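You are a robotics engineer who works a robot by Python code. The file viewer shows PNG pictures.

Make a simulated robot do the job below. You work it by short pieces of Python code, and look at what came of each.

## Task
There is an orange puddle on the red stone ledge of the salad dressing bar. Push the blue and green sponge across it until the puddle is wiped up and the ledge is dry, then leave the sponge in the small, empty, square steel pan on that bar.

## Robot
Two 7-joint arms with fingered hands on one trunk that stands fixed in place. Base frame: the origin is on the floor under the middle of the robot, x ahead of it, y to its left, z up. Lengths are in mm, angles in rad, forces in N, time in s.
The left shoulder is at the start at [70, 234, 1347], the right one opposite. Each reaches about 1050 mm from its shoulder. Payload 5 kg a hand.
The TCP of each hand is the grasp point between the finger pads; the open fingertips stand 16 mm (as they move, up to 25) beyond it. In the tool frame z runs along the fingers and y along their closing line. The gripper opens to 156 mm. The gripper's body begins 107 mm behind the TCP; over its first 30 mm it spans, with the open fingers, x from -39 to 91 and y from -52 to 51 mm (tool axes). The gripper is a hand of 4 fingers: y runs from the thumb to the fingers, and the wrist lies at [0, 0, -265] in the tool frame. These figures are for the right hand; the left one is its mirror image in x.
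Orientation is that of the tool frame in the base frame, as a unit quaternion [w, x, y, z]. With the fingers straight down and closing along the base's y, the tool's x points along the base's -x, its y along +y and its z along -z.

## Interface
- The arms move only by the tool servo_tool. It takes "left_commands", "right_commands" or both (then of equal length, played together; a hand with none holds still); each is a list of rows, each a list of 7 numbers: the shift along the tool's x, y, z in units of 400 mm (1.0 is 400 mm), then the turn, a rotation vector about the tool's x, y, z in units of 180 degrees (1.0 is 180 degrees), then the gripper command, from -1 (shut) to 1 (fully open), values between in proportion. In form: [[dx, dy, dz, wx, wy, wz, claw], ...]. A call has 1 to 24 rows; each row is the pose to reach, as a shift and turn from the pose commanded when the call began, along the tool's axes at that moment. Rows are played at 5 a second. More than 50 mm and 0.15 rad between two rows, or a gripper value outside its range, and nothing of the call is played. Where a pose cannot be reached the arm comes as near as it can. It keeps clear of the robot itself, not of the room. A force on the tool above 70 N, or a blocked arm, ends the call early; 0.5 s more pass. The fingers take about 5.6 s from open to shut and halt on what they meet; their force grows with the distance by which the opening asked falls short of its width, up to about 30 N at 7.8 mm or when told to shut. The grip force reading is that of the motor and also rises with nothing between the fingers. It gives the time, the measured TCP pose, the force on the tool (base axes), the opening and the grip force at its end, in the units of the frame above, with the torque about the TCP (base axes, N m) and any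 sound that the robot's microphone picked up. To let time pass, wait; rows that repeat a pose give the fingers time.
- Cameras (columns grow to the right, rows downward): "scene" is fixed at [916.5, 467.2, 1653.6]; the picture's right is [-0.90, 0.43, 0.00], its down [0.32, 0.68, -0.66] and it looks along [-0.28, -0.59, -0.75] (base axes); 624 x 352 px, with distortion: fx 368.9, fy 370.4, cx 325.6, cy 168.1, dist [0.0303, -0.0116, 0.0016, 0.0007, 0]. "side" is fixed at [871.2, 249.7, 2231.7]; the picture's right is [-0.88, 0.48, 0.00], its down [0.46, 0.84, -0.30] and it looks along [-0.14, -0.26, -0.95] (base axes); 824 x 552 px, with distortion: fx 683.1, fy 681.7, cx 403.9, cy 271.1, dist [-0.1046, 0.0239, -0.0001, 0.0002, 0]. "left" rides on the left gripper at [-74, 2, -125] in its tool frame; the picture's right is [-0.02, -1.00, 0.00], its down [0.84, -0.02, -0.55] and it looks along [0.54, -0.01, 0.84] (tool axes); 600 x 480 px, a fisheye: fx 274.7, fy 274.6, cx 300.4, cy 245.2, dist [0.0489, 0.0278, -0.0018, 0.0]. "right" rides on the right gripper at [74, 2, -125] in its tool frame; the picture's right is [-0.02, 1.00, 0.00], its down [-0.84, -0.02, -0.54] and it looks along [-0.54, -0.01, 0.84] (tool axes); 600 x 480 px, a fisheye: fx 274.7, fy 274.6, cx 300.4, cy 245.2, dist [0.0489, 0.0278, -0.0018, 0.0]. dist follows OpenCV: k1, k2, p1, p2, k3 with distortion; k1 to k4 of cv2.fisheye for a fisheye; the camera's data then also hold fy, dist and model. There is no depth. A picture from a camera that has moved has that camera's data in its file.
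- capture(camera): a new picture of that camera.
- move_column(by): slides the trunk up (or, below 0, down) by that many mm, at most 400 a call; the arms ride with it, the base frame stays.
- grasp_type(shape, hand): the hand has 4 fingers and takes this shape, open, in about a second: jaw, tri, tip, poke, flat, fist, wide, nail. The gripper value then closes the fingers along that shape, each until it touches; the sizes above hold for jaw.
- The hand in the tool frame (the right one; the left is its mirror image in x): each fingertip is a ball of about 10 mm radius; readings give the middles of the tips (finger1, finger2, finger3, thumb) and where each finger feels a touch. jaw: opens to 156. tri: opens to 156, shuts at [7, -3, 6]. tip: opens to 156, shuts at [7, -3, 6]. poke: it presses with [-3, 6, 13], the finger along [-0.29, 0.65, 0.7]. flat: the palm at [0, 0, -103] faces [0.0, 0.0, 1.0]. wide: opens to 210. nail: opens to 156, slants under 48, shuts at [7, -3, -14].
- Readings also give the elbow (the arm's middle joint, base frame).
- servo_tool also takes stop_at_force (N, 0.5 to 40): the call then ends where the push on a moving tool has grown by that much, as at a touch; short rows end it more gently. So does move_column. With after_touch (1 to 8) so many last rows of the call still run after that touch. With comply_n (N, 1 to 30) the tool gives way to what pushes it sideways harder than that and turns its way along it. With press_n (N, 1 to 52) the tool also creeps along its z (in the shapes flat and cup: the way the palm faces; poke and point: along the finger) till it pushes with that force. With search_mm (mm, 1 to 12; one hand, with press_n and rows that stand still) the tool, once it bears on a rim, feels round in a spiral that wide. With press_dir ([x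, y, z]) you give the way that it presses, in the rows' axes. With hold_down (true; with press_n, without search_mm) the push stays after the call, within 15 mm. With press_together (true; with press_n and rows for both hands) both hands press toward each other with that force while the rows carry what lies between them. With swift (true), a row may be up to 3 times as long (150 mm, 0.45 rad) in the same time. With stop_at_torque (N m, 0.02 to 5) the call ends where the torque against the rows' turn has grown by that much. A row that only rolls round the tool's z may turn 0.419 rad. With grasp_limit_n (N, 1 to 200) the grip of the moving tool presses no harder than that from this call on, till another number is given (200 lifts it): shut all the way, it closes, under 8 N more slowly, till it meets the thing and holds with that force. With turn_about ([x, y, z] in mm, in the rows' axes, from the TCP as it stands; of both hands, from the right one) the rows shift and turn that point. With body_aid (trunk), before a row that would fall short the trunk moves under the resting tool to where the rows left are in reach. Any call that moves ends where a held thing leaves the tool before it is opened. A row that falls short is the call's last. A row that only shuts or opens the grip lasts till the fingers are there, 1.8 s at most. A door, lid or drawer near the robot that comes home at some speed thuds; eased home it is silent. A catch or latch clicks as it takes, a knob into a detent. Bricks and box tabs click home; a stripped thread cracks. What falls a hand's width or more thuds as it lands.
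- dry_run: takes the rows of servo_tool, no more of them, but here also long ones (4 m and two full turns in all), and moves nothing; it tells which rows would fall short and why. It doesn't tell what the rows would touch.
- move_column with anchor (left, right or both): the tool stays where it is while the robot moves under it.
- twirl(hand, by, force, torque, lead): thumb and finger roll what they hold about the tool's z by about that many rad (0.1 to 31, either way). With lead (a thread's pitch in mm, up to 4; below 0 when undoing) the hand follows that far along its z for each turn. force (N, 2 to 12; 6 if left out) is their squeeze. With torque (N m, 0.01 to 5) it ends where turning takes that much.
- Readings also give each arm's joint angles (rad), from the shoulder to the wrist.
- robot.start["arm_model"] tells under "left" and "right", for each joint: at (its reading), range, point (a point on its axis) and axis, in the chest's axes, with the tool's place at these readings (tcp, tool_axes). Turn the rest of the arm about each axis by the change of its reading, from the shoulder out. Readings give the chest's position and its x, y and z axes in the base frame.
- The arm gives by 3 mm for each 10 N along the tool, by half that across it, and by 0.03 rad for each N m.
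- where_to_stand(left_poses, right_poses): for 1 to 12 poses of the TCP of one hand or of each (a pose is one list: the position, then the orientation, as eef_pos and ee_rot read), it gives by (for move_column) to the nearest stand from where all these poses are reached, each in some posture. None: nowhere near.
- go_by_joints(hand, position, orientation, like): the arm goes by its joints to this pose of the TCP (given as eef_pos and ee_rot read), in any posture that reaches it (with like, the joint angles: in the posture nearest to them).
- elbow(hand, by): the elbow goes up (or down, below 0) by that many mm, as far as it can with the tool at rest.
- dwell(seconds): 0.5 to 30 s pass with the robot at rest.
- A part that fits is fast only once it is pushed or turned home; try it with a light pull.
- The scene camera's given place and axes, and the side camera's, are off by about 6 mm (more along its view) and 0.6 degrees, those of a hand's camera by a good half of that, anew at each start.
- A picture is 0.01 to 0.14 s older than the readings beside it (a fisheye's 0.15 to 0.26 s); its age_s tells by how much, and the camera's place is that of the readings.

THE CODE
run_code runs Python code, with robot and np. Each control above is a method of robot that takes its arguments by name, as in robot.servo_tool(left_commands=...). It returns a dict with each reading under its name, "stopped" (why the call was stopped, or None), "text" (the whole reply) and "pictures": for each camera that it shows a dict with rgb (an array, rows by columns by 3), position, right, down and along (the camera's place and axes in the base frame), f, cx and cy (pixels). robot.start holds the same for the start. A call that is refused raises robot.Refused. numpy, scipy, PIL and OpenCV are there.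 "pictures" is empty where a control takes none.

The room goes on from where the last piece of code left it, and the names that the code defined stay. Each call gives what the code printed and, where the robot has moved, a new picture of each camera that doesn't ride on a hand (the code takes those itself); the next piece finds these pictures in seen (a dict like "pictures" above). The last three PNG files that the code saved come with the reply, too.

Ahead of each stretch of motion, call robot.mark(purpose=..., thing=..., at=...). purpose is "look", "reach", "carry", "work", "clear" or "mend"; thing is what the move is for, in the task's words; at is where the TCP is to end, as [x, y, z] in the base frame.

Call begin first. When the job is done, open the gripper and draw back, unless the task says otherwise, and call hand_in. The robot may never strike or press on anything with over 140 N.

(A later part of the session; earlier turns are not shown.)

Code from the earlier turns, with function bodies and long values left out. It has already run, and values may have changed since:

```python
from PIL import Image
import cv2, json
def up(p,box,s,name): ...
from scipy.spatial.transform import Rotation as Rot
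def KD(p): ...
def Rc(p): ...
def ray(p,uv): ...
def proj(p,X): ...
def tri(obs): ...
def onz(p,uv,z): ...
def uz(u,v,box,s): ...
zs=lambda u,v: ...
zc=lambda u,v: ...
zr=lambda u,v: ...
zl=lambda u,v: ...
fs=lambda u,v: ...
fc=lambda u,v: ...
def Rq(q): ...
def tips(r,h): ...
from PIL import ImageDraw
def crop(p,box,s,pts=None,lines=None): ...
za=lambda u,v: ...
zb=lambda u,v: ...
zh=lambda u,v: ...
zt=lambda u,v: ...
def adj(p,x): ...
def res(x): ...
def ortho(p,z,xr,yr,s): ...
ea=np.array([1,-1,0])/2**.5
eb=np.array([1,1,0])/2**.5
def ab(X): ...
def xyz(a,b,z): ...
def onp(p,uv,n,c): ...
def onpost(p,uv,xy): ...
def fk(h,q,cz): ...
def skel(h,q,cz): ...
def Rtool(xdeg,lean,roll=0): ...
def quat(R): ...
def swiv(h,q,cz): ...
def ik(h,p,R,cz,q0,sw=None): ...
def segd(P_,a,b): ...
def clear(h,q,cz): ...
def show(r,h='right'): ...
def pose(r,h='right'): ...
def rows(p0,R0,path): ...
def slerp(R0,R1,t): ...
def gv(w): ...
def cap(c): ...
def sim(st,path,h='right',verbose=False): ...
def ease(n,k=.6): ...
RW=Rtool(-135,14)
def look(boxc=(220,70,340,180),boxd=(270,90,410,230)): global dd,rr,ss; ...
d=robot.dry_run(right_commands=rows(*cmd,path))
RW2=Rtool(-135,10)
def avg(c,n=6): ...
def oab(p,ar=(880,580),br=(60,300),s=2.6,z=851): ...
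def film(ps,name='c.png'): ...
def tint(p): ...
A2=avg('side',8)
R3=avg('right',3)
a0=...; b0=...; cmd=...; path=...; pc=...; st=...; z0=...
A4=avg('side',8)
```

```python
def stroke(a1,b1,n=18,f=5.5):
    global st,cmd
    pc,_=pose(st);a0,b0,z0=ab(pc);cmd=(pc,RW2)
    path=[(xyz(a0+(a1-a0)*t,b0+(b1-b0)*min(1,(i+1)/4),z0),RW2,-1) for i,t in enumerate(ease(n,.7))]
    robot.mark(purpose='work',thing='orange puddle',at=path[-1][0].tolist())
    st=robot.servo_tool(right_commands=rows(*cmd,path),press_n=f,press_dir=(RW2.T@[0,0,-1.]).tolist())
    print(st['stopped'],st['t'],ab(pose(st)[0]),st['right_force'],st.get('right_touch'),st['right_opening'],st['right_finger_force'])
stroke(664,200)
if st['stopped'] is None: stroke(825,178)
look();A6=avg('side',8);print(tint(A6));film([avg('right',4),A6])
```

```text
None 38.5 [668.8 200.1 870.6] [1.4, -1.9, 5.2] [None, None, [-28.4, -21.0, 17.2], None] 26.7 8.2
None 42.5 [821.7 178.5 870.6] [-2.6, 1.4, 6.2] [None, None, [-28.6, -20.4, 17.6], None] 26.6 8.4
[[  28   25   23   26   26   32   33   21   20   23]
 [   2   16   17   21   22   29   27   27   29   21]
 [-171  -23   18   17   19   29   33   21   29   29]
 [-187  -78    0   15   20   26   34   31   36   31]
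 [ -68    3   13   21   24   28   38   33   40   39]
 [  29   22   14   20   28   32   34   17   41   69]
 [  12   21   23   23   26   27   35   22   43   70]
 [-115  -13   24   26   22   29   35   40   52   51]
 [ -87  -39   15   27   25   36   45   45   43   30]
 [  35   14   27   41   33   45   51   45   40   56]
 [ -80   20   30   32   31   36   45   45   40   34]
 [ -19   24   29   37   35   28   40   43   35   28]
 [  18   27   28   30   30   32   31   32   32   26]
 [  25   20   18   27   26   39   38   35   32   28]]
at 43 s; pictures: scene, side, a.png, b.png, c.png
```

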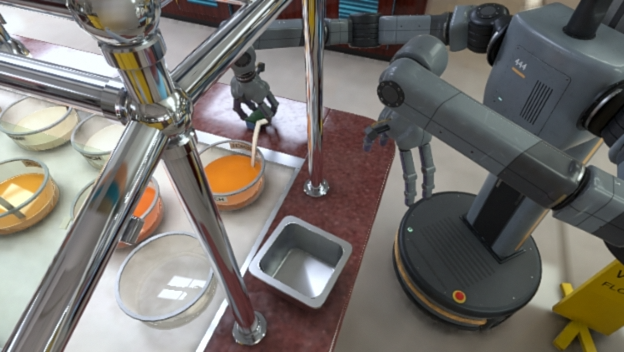

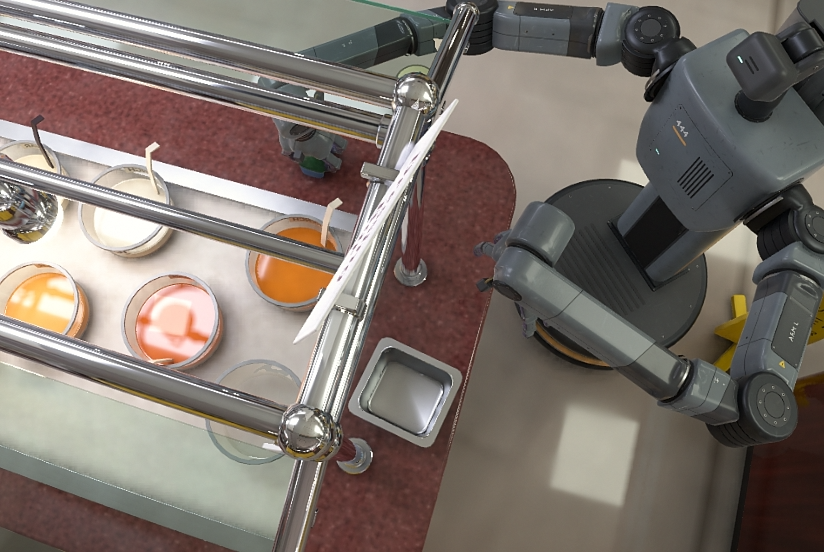

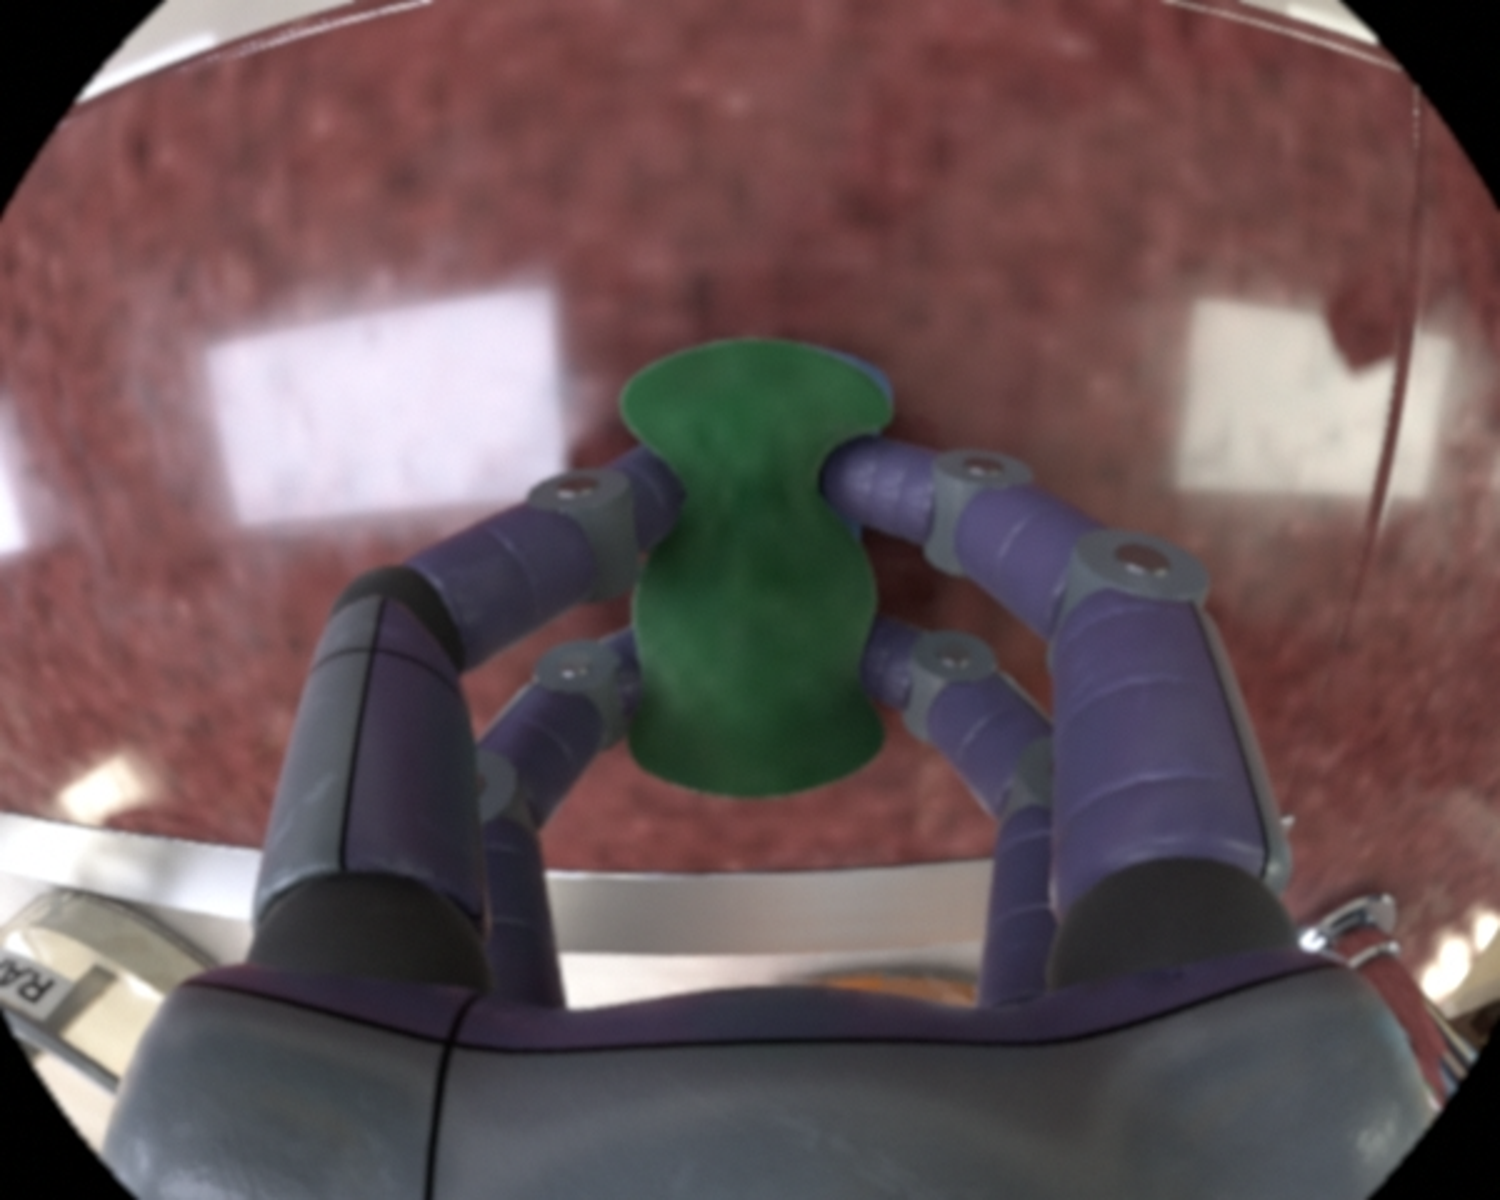

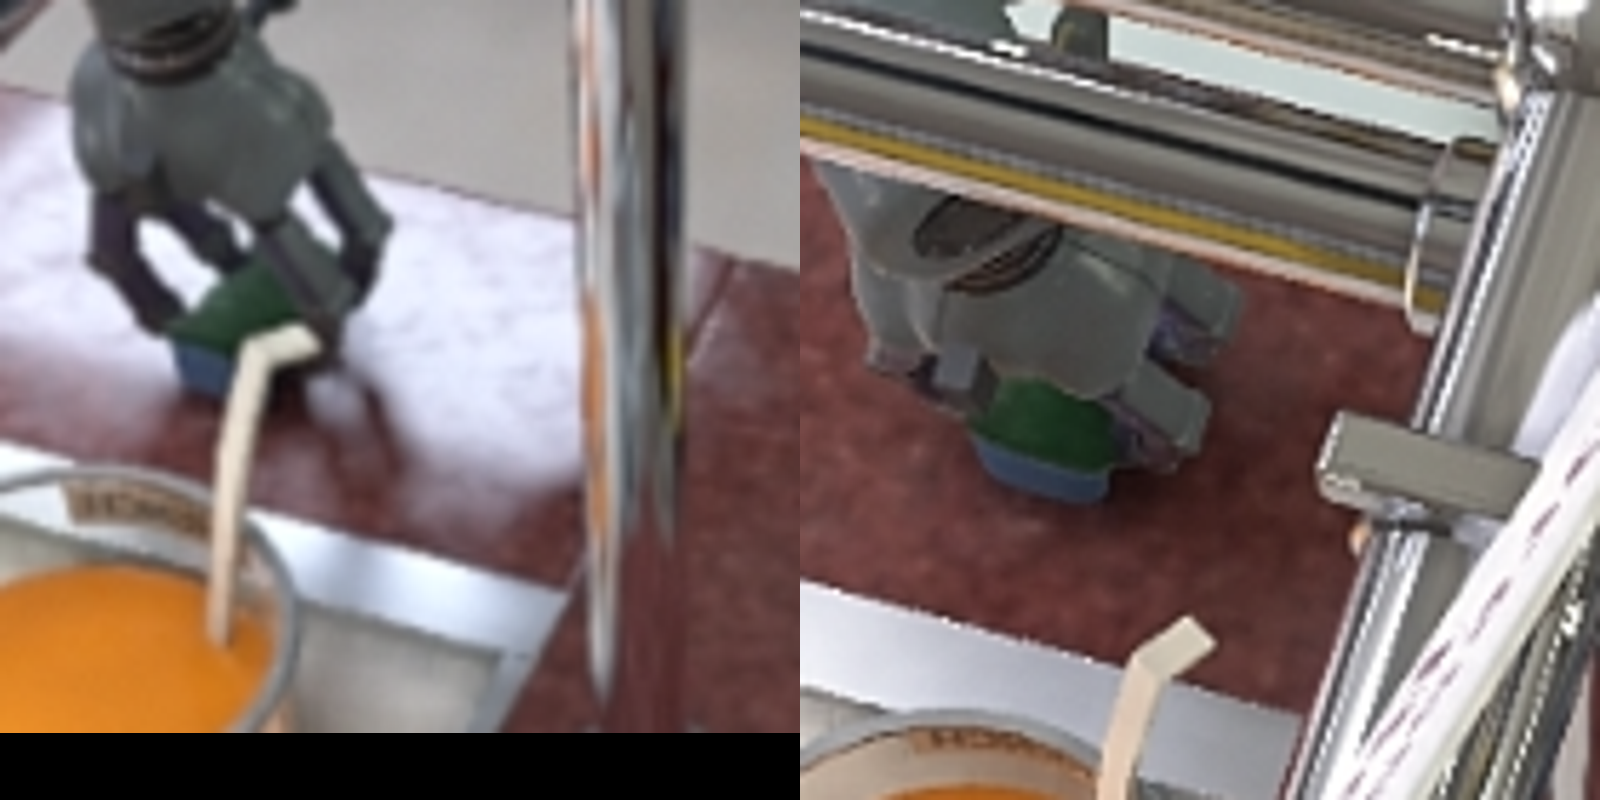

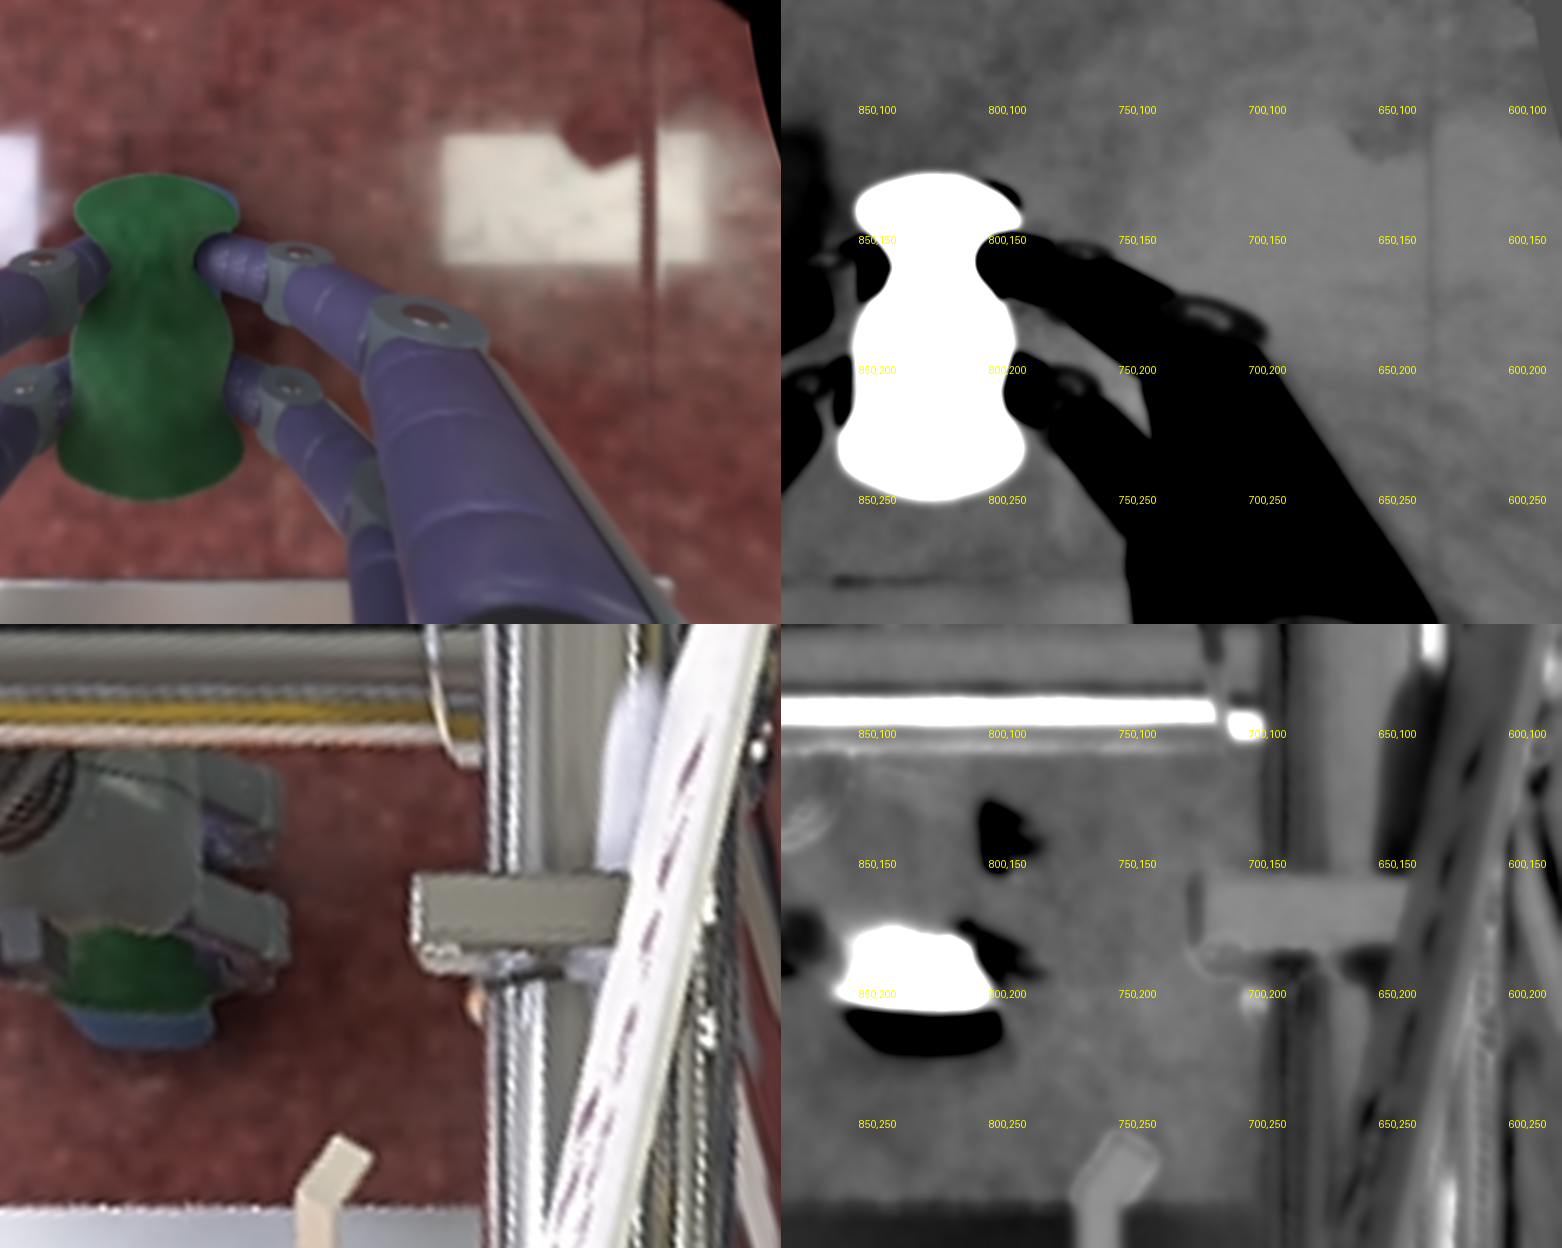

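```python
pc,_=pose(st);a0,b0,z0=ab(pc);cmd=(pc,RW2);RW3=Rtool(-135,6)
path=[(xyz(a0+(662-a0)*t,b0+(213-b0)*min(1,(i+1)/5),z0),slerp(RW2,RW3,min(1,(i+1)/5)),-1) for i,t in enumerate(ease(22,.7))]
m,q=sim(st,path);print(m,q);assert m['ladle']>25
robot.mark(purpose='work',thing='orange puddle',at=path[-1][0].tolist())
st=robot.servo_tool(right_commands=rows(*cmd,path),press_n=6,press_dir=(RW2.T@[0,0,-1.]).tolist());show(st);print(ab(pose(st)[0]))
look();A7=avg('side',8);print(tint(A7));film([avg('right',4),A7])
# knuckle positions in the tool frame, from the hand camera
pc,Rm=pose(st)
for uv in [(1140,560),(1207,580),(985,467),(1030,470),(333,610)]:
    X=onp(rr,fc(*uv),Rm[:,0],pc@Rm[:,0]+(35 if uv[0]>500 else 24));print(uv,(Rm.T@(X-pc)).round(1))
```

```text
{'post1': 102, 'post2': 471, 'garm': 189, 'cross': 276, 'glass': 153, 'ladle': 27, 'ladle2': 49, 'err': 0} [ 1.06  0.94 -0.87  1.52 -1.92  1.91  1.2 ]
stopped None t 47.3
  right_eef_pos [619.7, -320.3, 869.9]
  right_ee_rot [-0.049, -0.384, 0.922, -0.023]
  right_force [2.6, -1.7, 6.3]
  right_ft_torque [-0.14, 0.09, 0.08]
  right_opening 26.9
  right_finger_force 8.2
  right_shape jaw
  right_fingertips [[22.1, 23.1, 6.1], [-22.3, 23.1, 6.5], [-21.7, -21.9, 5.8], [22.2, -20.8, 5.9]]
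  right_joint angles [1.066, 0.946, -0.883, 1.511, -1.927, 1.908, 1.199]
  right_elbow [278.7, -503.1, 1045.8]
  right joints allow a turn about the tool's z of [1.745, -4.189]
  chest position [-0.9, 0.2, 1137.8]
[664.7 211.7 869.9]
[[  31   19  -13  -21  -33  -36  -44  -50  -53  -17]
 [  30   26   -6  -20  -28  -35  -45  -50  -48  -25]
 [  27   26   22   11    2   -8  -27  -38  -37  -10]
 [  23   18   11   12  -12   -2   19    5  -10    7]
 [  21   16   17   12  -29  -67  -19   20   34   34]
 [  19   19   13   17   -3  -40  -32  -28   42   67]
 [  19   26   24   23   14  -22  -18  -19   40   67]
 [  20   21   19   22   22  -21  -23   -8   46   49]
 [  22   19   25   22   24   -3  -28   -9   13   21]
 [  22   18   16   25   26   -9  -31   -7   10   39]
 [  22   26   20   22   23  -10  -79  -75  -96  -42]
 [  17   28   23   24   27   15   11  -20 -112  -70]
 [  23   21   27   20   26   21   20   14    0  -13]
 [  20   19   22   20   22   32   28   19    9  -12]]
(1140, 560) [ 35.   52.7 -56.3]
(1207, 580) [ 35.   60.3 -61.7]
(985, 467) [ 35.   40.4 -23.3]
(1030, 470) [ 35.   48.3 -24.3]
(333, 610) [ 24.  -67.1 -46.2]
at 47 s; pictures: scene, side, a.png, b.png, c.png
```

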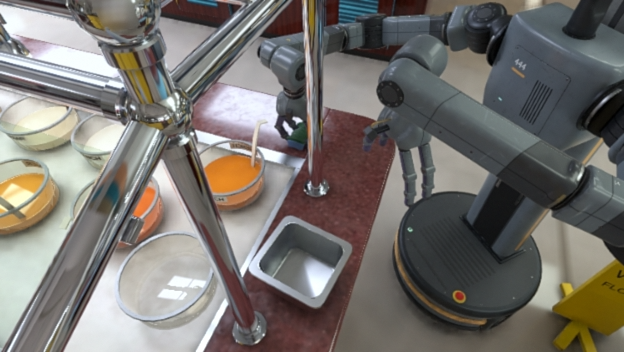

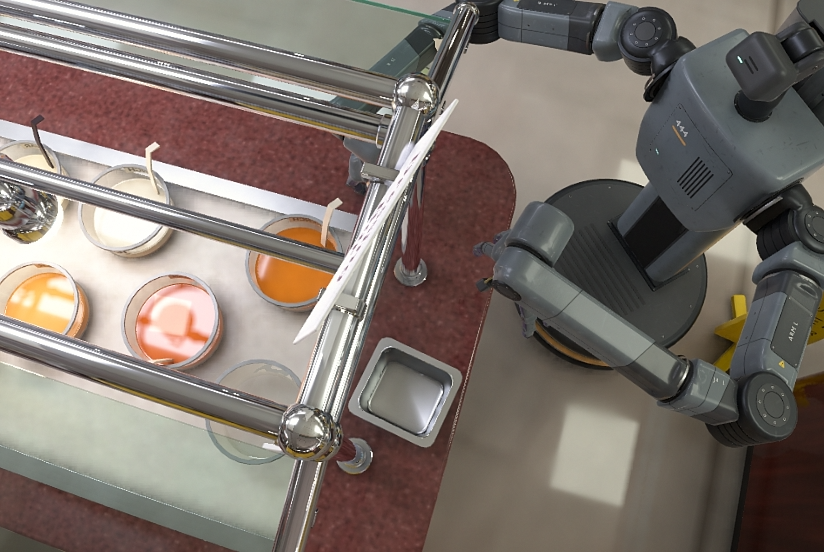

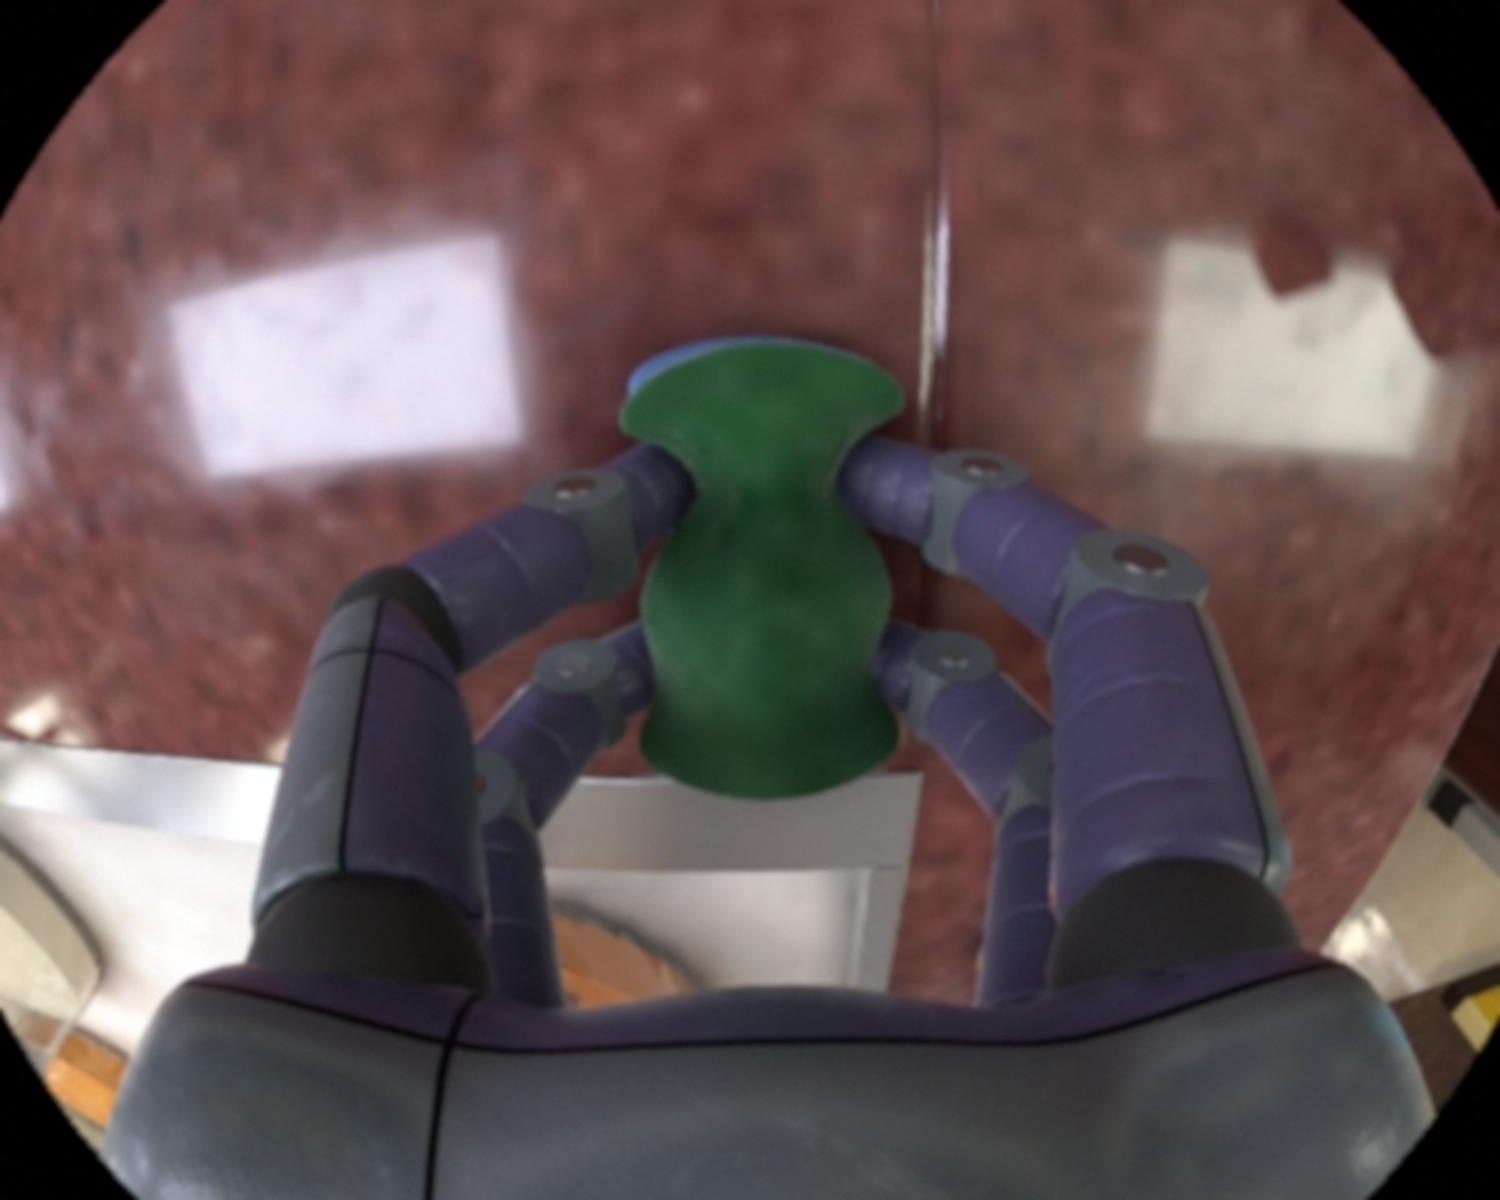

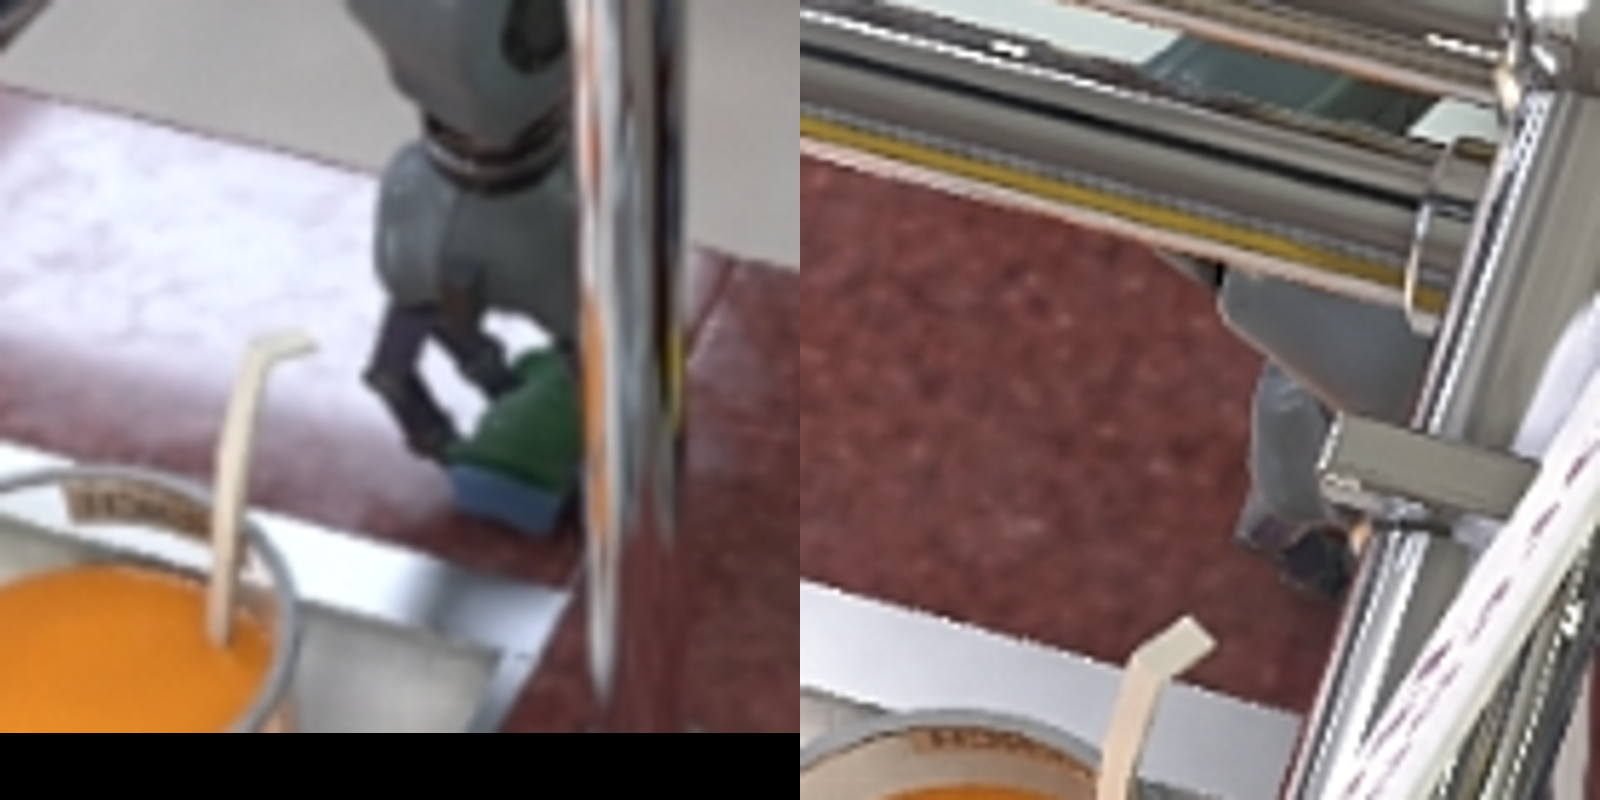

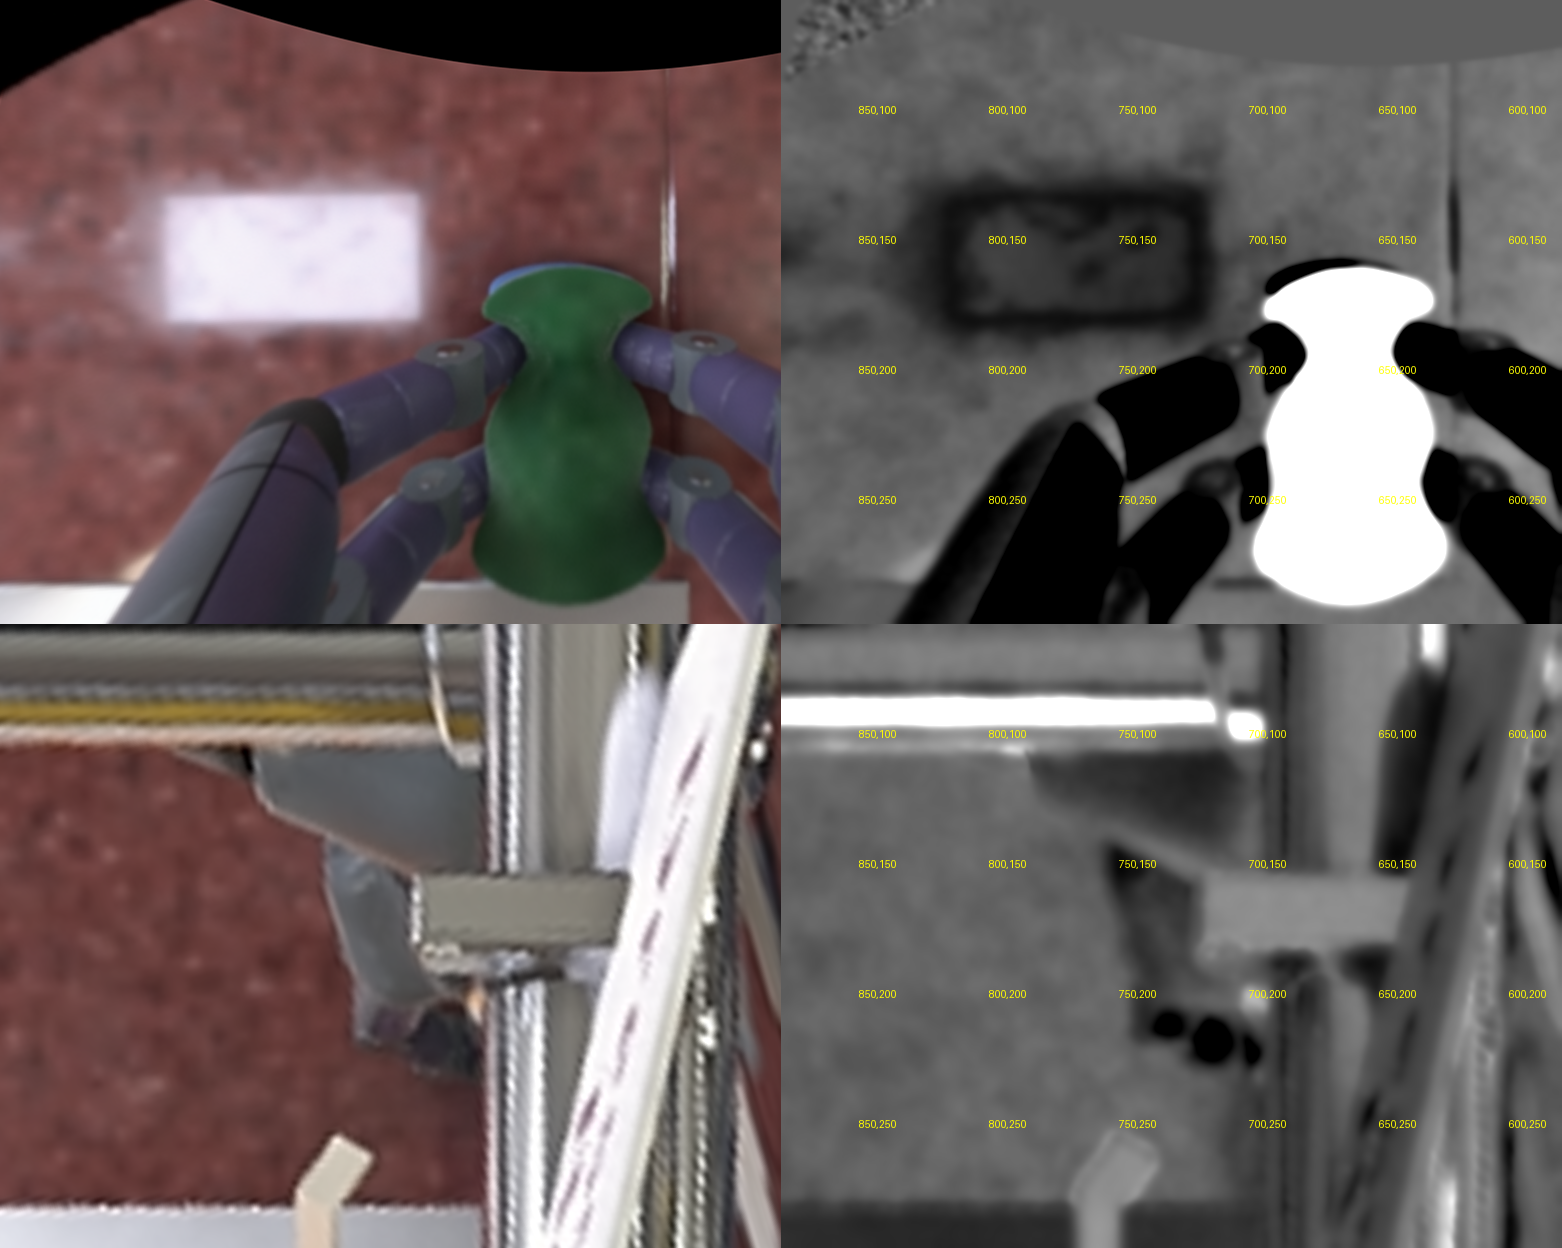

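```python
for nm_,uvs in [('t58',[(1247,585),(1122,480)]),('t22',[(1140,560),(985,467)]),('t87',[(1250,580),(1192,487)])]:
    print(nm_,[(Rm.T@(onp(rr,fc(*uv),Rm[:,0],pc@Rm[:,0]+34)-pc)).round(1) for uv in uvs])
print('thumb k2',[(Rm.T@(onp(rr,fc(*uv),Rm[:,0],pc@Rm[:,0]+34)-pc)).round(1) for uv in [(428,503),(575,486)]])
def handpts(ty):
    f=(ty-22)/36.5;k1=np.array([53+15*f,-56-2*f]);k2=np.array([40+28*f,-23-1*f]);b=np.array([38,-110.]);t=np.array([ty,6.])
    Pn=[];Rn=[]
    for sx in(-1,1):
        for sy in(-1,1):
            for a_,b_,r in[(b,k1,12),(k1,k2,11),(k2,t,11)]:
                for u in np.linspace(0,1,7): c=a_+(b_-a_)*u;Pn.append([22*sx,sy*c[0],c[1]]);Rn.append(r)
            for c,r in[(k1,13),(k2,11.5)]:
                for an in np.linspace(0,2*np.pi,10,endpoint=False): Pn.append([34*sx,sy*(c[0]+r*np.cos(an)),c[1]+r*np.sin(an)]);Rn.append(0)
    return np.array(Pn),np.array(Rn)
PC=np.array([792,106,0.]);pu=np.array([np.cos(np.radians(35)),np.sin(np.radians(35)),0]);pv=np.array([-pu[1],pu[0],0])
def pand(X):
    z=X[:,2];tp=np.clip((950-z)/100,0,1)*6;qx=np.abs((X-PC)@pu)-(69-tp-18);qy=np.abs((X-PC)@pv)-(75.5-tp-18)
    ins=18-(np.hypot(np.maximum(qx,0),np.maximum(qy,0))+np.minimum(np.maximum(qx,qy),0))
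    return np.where(z<951,np.minimum(ins,z-853),np.where(ins>0,np.hypot(ins,z-951),z-951))
Rs=Rot.from_rotvec([0,np.radians(-10),0]).as_matrix()
SPT=np.array([[sx*47,sy*30,z] for sx in(-1,1) for sy in(-1,1) for z in(-9,23)])@Rs.T
HO=handpts(44)
def evalp(v,sw=-25):
    p=v[:3];R=Rtool(*v[3:]);hc=(pand(p+HO[0]@R.T)-HO[1]).min();S=p+SPT@R.T;sc_=pand(S).min()
    q,e=ik('right',p,R,1138,np.array([1.35,-.1,-.9,.7,-2.4,1.6,-.8]),np.radians(sw));k=skel('right',q,1138)
    return hc,sc_,clear('right',q,1138)['post1'],np.linalg.norm(k[5]-k[0]),e,S[1::2,2].mean()-852,S[:,2].min()-852,q
from scipy.optimize import minimize
out=[]
for xd in (35,20,0,-20,-40,-55):
  for le in (6,12,18,24,30):
    for ro in (-20,-15,-10,-5,0,5,10,15,20):
        R=Rtool(xd,le,ro);w=np.array([792,106,925])-265*R[:,2];D=np.linalg.norm(w-[70,-233,1138])
        if D>775 or D<715 or w[1]<90: continue
        H=HO[0]@R.T;S=SPT@R.T;best=None
        for z in range(900,960,4):
            r=minimize(lambda xy:-min((pand(np.r_[xy,z]+H)-HO[1]).min(),pand(np.r_[xy,z]+S).min()),[792,106],method='Nelder-Mead',options=dict(xatol=.5,fatol=.2,initial_simplex=[[792,106],[800,106],[792,98]]))
            if -r.fun>4: best=np.r_[r.x,z,xd,le,ro];break
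        if best is not None:
            ev=evalp(best)
            if ev[2]>22 and ev[3]<768: out.append((best,ev))
for b,ev in sorted(out,key=lambda o:o[1][5])[:40]: print(b.round(),np.round(ev[:7]),ev[7].round(2))
```

```text
t58 [array([ 34. ,  67.7, -61.4]), array([ 34. ,  65.9, -25.4])]
t22 [array([ 34. ,  53.9, -54.5]), array([ 34. ,  41.4, -20.7])]
t87 [array([ 34. ,  69.1, -60.1]), array([ 34. ,  79.5, -27.5])]
thumb k2 [array([ 34. , -54.1, -28.8]), array([ 34. , -28.5, -25.4])]
[793.  97. 920.  35.   6. -10.] [  4.  13.  25. 762.   0.  45.  37.] [ 1.46 -0.2  -0.85  0.47 -2.46  1.67 -1.66]
[800.  97. 924.  35.   6. -15.] [  4.  18.  43. 765.   0.  50.  39.] [ 1.46 -0.25 -0.79  0.46 -2.61  1.67 -1.67]
[804.  97. 932.  35.   6. -20.] [  5.  16.  59. 766.   0.  58.  45.] [ 1.46 -0.28 -0.76  0.46 -2.74  1.68 -1.67]
[799. 101. 936.   0.  12.  -5.] [  4.   9.  31. 765.   0.  61.  57.] [ 1.48 -0.23 -0.8   0.44 -2.52  1.66 -1.06]
[800.  99. 936.   0.  18. -10.] [  4.   8.  40. 751.   0.  62.  50.] [ 1.44 -0.18 -0.91  0.61 -2.55  1.68 -1.  ]
[795.  94. 936.  20.  12. -15.] [  5.   9.  36. 751.   0.  62.  52.] [ 1.45 -0.18 -0.91  0.61 -2.53  1.7  -1.36]
[798.  94. 936.  35.  12. -20.] [  6.  18.  31. 733.   0.  62.  51.] [ 1.41 -0.11 -0.97  0.76 -2.52  1.67 -1.56]
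[794.  92. 940.  20.  18. -15.] [  5.   9.  23. 722.   0.  66.  52.] [ 1.4  -0.06 -0.99  0.84 -2.47  1.67 -1.28]
[798.  94. 940.   0.  18. -15.] [  4.   6.  58. 758.   0.  66.  52.] [ 1.45 -0.24 -0.86  0.56 -2.68  1.72 -1.04]
[803.  99. 940.   0.  24. -10.] [  5.   5.  36. 730.   0.  66.  50.] [ 1.4  -0.1  -0.97  0.79 -2.55  1.65 -0.93]
[798. 107. 944. -55.  12.  10.] [  4.  23.  28. 754.   0.  69.  63.] [ 1.47 -0.18 -0.9   0.56 -2.44  1.65 -0.01]
[803.  97. 944.  20.  12. -20.] [  6.  12.  62. 763.   0.  70.  59.] [ 1.47 -0.27 -0.8   0.51 -2.73  1.7  -1.41]
[802.  95. 944.   0.  24. -15.] [  5.   5.  51. 738.   0.  70.  52.] [ 1.41 -0.15 -0.95  0.74 -2.65  1.7  -0.97]
[803.  92. 944.  20.  18. -20.] [  4.  11.  39. 733.   0.  71.  54.] [ 1.41 -0.12 -0.96  0.77 -2.59  1.68 -1.32]
[795. 107. 948. -20.  18.  -5.] [  4.  13.  59. 765.   0.  73.  64.] [ 1.49 -0.27 -0.78  0.47 -2.66  1.7  -0.69]
[797. 108. 948. -55.  18.  10.] [  5.  24.  48. 752.   0.  74.  62.] [ 1.46 -0.2  -0.89  0.6  -2.55  1.68  0.02]
[796. 102. 948. -20.  24. -10.] [  5.  10.  77. 762.   0.  74.  58.] [ 1.46 -0.29 -0.81  0.53 -2.78  1.73 -0.69]
[797.  93. 948.   0.  18. -20.] [  5.   5.  81. 767.   1.  75.  58.] [ 1.47 -0.32 -0.75  0.48 -2.86  1.75 -1.09]
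[796. 104. 952. -20.  12.   0.] [  6.  14.  33. 766.   0.  77.  75.] [ 1.51 -0.24 -0.77  0.42 -2.52  1.68 -0.72]
[797. 108. 952. -40.  12.   5.] [  5.  19.  34. 764.   0.  77.  73.] [ 1.51 -0.23 -0.8   0.44 -2.5   1.67 -0.34]
[800. 103. 952. -20.  18.   0.] [  4.  10.  31. 751.   0.  77.  71.] [ 1.47 -0.17 -0.91  0.6  -2.47  1.67 -0.63]
[799. 103. 952. -20.  24.  -5.] [  5.  10.  55. 749.   0.  78.  64.] [ 1.45 -0.2  -0.9   0.64 -2.63  1.7  -0.62]
[799. 109. 952. -55.  18.  15.] [  5.  23.  34. 733.   0.  78.  64.] [ 1.43 -0.11 -0.96  0.76 -2.49  1.65  0.1 ]
[803. 112. 952. -40.  24.  10.] [  4.  13.  43. 733.   0.  78.  62.] [ 1.42 -0.13 -0.96  0.76 -2.55  1.64 -0.16]
[798. 106. 952. -55.  24.  10.] [  5.  20.  65. 752.   0.  78.  62.] [ 1.45 -0.23 -0.89  0.62 -2.68  1.71  0.04]
[800. 107. 952. -55.  24.  15.] [  4.  19.  52. 733.   0.  78.  60.] [ 1.41 -0.14 -0.96  0.78 -2.61  1.68  0.12]
[798. 106. 952. -20.  30.  -5.] [  4.   9.  62. 733.   0.  78.  60.] [ 1.41 -0.16 -0.96  0.78 -2.68  1.7  -0.56]
[799. 101. 952. -20.  30. -10.] [  6.   8.  74. 747.   0.  79.  58.] [ 1.42 -0.22 -0.91  0.69 -2.77  1.74 -0.63]
[798. 106. 952. -55.  30.  10.] [  4.  19.  83. 752.   0.  79.  58.] [ 1.43 -0.26 -0.89  0.64 -2.8   1.73  0.06]
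[800.  93. 952.   0.  24. -20.] [  5.   5.  68. 746.   0.  79.  58.] [ 1.42 -0.21 -0.91  0.69 -2.76  1.74 -1.02]
[798.  98. 952. -20.  30. -15.] [  6.   6.  90. 759.   1.  79.  56.] [ 1.45 -0.29 -0.87  0.58 -2.86  1.76 -0.7 ]
[808.  82. 952.   0.  30. -20.] [  6.   6.  54. 723.   0.  80.  54.] [ 1.38 -0.11 -0.98  0.87 -2.75  1.71 -0.98]
[805.  82. 952. -20.  30. -20.] [  6.   6.  91. 764.   6.  80.  54.] [ 1.48 -0.31 -0.91  0.51 -2.86  1.76 -0.75]
[798. 110. 956. -40.  18.   5.] [  5.  18.  47. 757.   0.  81.  72.] [ 1.48 -0.22 -0.86  0.54 -2.55  1.68 -0.28]
[802. 112. 956. -40.  18.  10.] [  6.  13.  28. 741.   0.  82.  70.] [ 1.45 -0.13 -0.94  0.69 -2.44  1.63 -0.21]
[798. 109. 956. -20.  24.   0.] [  5.   9.  40. 735.   0.  82.  70.] [ 1.43 -0.13 -0.95  0.75 -2.52  1.67 -0.56]
[798. 107. 956. -40.  24.   0.] [  7.  16.  79. 767.   0.  82.  70.] [ 1.49 -0.32 -0.74  0.47 -2.81  1.72 -0.33]
[800. 112. 956. -40.  24.   5.] [  6.  16.  60. 751.   0.  82.  68.] [ 1.46 -0.22 -0.89  0.62 -2.63  1.69 -0.24]
[800. 110. 956. -40.  30.   0.] [  5.  17.  91. 762.   0.  82.  66.] [ 1.46 -0.32 -0.8   0.54 -2.86  1.72 -0.29]
[800. 114. 956. -40.  30.   5.] [  5.  15.  74. 746.   0.  82.  64.] [ 1.43 -0.22 -0.91  0.69 -2.73  1.7  -0.2 ]
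at 47 s; pictures: none, as the robot has not moved
```

```python
from scipy.interpolate import CubicSpline,PchipInterpolator
def spl(W,n,g=-1,k=.5,ts=None):
    W=np.array(W,float)
    if ts is None:
        d=np.maximum(np.linalg.norm(np.diff(W[:,:3],axis=0),axis=1)/40,np.linalg.norm(np.diff(W[:,3:],axis=0),axis=1)/8);ts=np.r_[0,np.cumsum(d)]/d.sum()
    f=PchipInterpolator(ts,W);return [(v[:3],Rtool(*v[3:]),g) for v in f(ease(n,k))]
def steps(c,path):
    ps=[c]+[(p,R) for p,R,_ in path]
    return round(max(np.linalg.norm(a[0]-b[0]) for a,b in zip(ps,ps[1:])),1),round(max(Rot.from_matrix(a[1].T@b[1]).magnitude() for a,b in zip(ps,ps[1:])),3)
pc,_=pose(st);cmd=(pc,RW3)
W1=[[*pc,-135,6,0],[605,-319,895,-130,7,0],[530,-285,920,-100,8,0],[480,-190,940,-60,8,0]]
W2=[W1[-1],[485,-60,965,-25,9,-3],[560,65,990,10,10,-9],[680,120,1003,30,10,-15],[792,106,1000,35,10,-18]]
W3=[W2[-1],[798,101,960,35,8,-17],[800,97,926,35,6.5,-16]]
pa=spl(W1,16);pb=spl(W2,22);pd=spl(W3,6)
print(steps(cmd,pa),steps(pa[-1][:2],pb))
print(sim(st,pa+pb+pd,verbose=True))
pl,Rl=pose(st,'left');pl1=np.array([470,420,pl[2]]);la=[(pl+(pl1-pl)*t,Rl,1) for t in ease(16)]
print(sim(st,la,'left'))
print(robot.dry_run(right_commands=rows(*cmd,pa),left_commands=rows(pl,Rl,la))['text'])
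full=pa[1::2]+pb[1::2]+pd[1::2]
print(robot.dry_run(right_commands=rows(*cmd,full),left_commands=rows(pl,Rl,la[1::2]+[la[-1]]*14))['text'])
```

```text
(np.float64(16.6), 0.104) (np.float64(34.8), 0.123)
[ 613. -320.  884.] [ 1.08  0.96 -0.88  1.53 -1.91  1.94  1.17] [ 276. -506. 1051.] 102 175 46
[ 604. -319.  896.] [ 1.09  0.97 -0.88  1.57 -1.9   1.96  1.14] [ 274. -509. 1055.] 100 160 55
[ 592. -317.  902.] [ 1.09  0.99 -0.87  1.61 -1.89  1.97  1.09] [ 268. -514. 1058.] 98 149 67
[ 579. -313.  907.] [ 1.08  1.02 -0.87  1.67 -1.87  1.97  1.04] [ 262. -519. 1060.] 96 137 80
[ 565. -307.  911.] [ 1.08  1.04 -0.87  1.73 -1.85  1.98  0.99] [ 255. -524. 1063.] 94 126 95
[ 550. -299.  915.] [ 1.07  1.06 -0.87  1.79 -1.84  1.98  0.93] [ 249. -528. 1065.] 95 116 111
[ 537. -291.  918.] [ 1.07  1.08 -0.87  1.84 -1.83  1.98  0.87] [ 245. -531. 1067.] 96 109 126
[ 526. -282.  921.] [ 1.07  1.09 -0.87  1.89 -1.81  1.98  0.8 ] [ 242. -533. 1068.] 99 103 140
[ 517. -271.  925.] [ 1.07  1.09 -0.87  1.93 -1.8   1.98  0.74] [ 242. -534. 1069.] 101 99 153
[ 508. -260.  928.] [ 1.08  1.09 -0.87  1.97 -1.8   1.98  0.68] [ 243. -533. 1069.] 104 94 165
[ 500. -247.  931.] [ 1.09  1.08 -0.88  2.   -1.79  1.98  0.62] [ 246. -531. 1069.] 103 90 177
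[ 493. -234.  934.] [ 1.09  1.06 -0.88  2.03 -1.79  1.98  0.57] [ 250. -528. 1068.] 99 88 188
[ 488. -221.  936.] [ 1.1   1.04 -0.89  2.05 -1.79  1.99  0.52] [ 256. -524. 1067.] 94 88 198
[ 484. -209.  938.] [ 1.11  1.02 -0.89  2.06 -1.79  1.99  0.48] [ 262. -520. 1065.] 90 90 201
[ 482. -199.  939.] [ 1.12  1.   -0.9   2.07 -1.79  1.99  0.45] [ 268. -516. 1064.] 87 92 202
[ 480. -190.  940.] [ 1.12  0.98 -0.9   2.08 -1.79  1.99  0.42] [ 273. -512. 1063.] 85 94 203
[ 480. -178.  942.] [ 1.14  0.95 -0.92  2.07 -1.79  2.    0.39] [ 282. -505. 1062.] 79 98 204
[ 480. -164.  945.] [ 1.16  0.92 -0.94  2.07 -1.79  2.01  0.36] [ 293. -496. 1063.] 74 102 206
[ 481. -148.  948.] [ 1.2   0.88 -0.97  2.05 -1.79  2.01  0.32] [ 305. -486. 1066.] 69 109 211
[ 481. -130.  951.] [ 1.24  0.83 -1.01  2.04 -1.79  2.01  0.27] [ 319. -474. 1070.] 66 112 218
[ 482. -110.  955.] [ 1.27  0.78 -1.04  2.02 -1.78  2.01  0.21] [ 333. -460. 1074.] 66 116 228
[483. -89. 959.] [ 1.3   0.72 -1.07  1.99 -1.78  2.01  0.15] [ 347. -444. 1079.] 70 120 241
[485. -66. 964.] [ 1.34  0.66 -1.1   1.96 -1.79  2.01  0.08] [ 361. -426. 1084.] 79 123 258
[488. -43. 968.] [ 1.37  0.59 -1.12  1.93 -1.79  2.01 -0.  ] [ 374. -405. 1089.] 89 127 260
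[497. -18. 973.] [ 1.4   0.52 -1.15  1.87 -1.81  2.   -0.11] [ 387. -382. 1096.] 91 131 255
[511.   8. 978.] [ 1.43  0.45 -1.17  1.79 -1.83  1.99 -0.23] [ 398. -358. 1104.] 88 134 250
[529.  32. 983.] [ 1.46  0.37 -1.19  1.7  -1.85  1.98 -0.36] [ 407. -334. 1114.] 83 135 247
[548.  54. 988.] [ 1.49  0.31 -1.21  1.61 -1.87  1.96 -0.5 ] [ 414. -312. 1123.] 77 134 246
[569.  72. 992.] [ 1.52  0.25 -1.23  1.52 -1.89  1.94 -0.64] [ 418. -292. 1133.] 73 129 247
[596.  91. 996.] [ 1.56  0.19 -1.25  1.41 -1.91  1.91 -0.79] [ 421. -270. 1143.] 67 121 250
[ 626.  107. 1000.] [ 1.59  0.13 -1.27  1.29 -1.94  1.87 -0.94] [ 422. -247. 1153.] 62 116 256
[ 657.  117. 1002.] [ 1.61  0.07 -1.29  1.16 -1.96  1.83 -1.08] [ 422. -228. 1161.] 58 115 262
[ 685.  120. 1003.] [ 1.63  0.03 -1.3   1.06 -1.98  1.79 -1.18] [ 421. -214. 1167.] 52 117 266
[ 711.  120. 1003.] [ 1.64 -0.   -1.31  0.96 -2.    1.76 -1.27] [ 420. -201. 1171.] 48 119 270
[ 735.  118. 1003.] [ 1.65 -0.04 -1.31  0.85 -2.01  1.72 -1.36] [ 418. -188. 1174.] 44 123 275
[ 757.  115. 1002.] [ 1.66 -0.08 -1.31  0.75 -2.03  1.69 -1.43] [ 415. -174. 1178.] 42 128 279
[ 776.  111. 1001.] [ 1.67 -0.12 -1.31  0.65 -2.04  1.66 -1.5 ] [ 413. -162. 1180.] 40 134 283
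[ 792.  106. 1000.] [ 1.68 -0.15 -1.31  0.56 -2.05  1.63 -1.55] [ 410. -149. 1183.] 40 140 287
[794. 105. 991.] [ 1.67 -0.16 -1.32  0.54 -2.05  1.62 -1.56] [ 409. -147. 1180.] 39 144 284
[796. 103. 978.] [ 1.65 -0.17 -1.32  0.51 -2.05  1.61 -1.57] [ 409. -143. 1175.] 39 150 281
[798. 101. 963.] [ 1.64 -0.18 -1.32  0.48 -2.05  1.6  -1.58] [ 408. -139. 1169.] 39 157 276
[799. 100. 948.] [ 1.62 -0.19 -1.33  0.45 -2.05  1.59 -1.59] [ 408. -136. 1163.] 38 163 272
[800.  98. 935.] [ 1.61 -0.2  -1.33  0.43 -2.06  1.58 -1.6 ] [ 407. -133. 1158.] 38 169 268
[800.  97. 926.] [ 1.6  -0.2  -1.33  0.42 -2.06  1.57 -1.6 ] [ 407. -131. 1154.] 37 173 265
({'post1': 37, 'post2': 65, 'garm': 88, 'cross': 117, 'glass': 107, 'ladle': 46, 'ladle2': 70, 'err': 0}, array([ 1.6 , -0.2 , -1.33,  0.42, -2.06,  1.57, -1.6 ]))
({'post1': 138, 'post2': 281, 'garm': 173, 'cross': 160, 'glass': 314, 'ladle': 355, 'ladle2': 356, 'err': 0}, array([ 1.79,  1.54, -1.41,  1.86, -1.45,  1.94, -1.23]))
every row is in reach
left fingertips at the last pose, as now bent (base frame): [[492.0, 508.0, 1035.0], [448.0, 508.0, 1035.0], [448.0, 332.0, 1035.0], [492.0, 332.0, 1035.0]]
right fingertips at the last pose, as now bent (base frame): [[471.0, -220.0, 934.0], [449.0, -182.0, 928.0], [488.0, -159.0, 928.0], [509.0, -198.0, 934.0]]
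every row is in reach
left fingertips at the last pose, as now bent (base frame): [[492.0, 508.0, 1035.0], [448.0, 508.0, 1035.0], [448.0, 332.0, 1035.0], [492.0, 332.0, 1035.0]]
right fingertips at the last pose, as now bent (base frame): [[832.0, 92.0, 926.0], [797.0, 66.0, 921.0], [772.0, 102.0, 909.0], [807.0, 127.0, 914.0]]
at 47 s; pictures: scene, side
```

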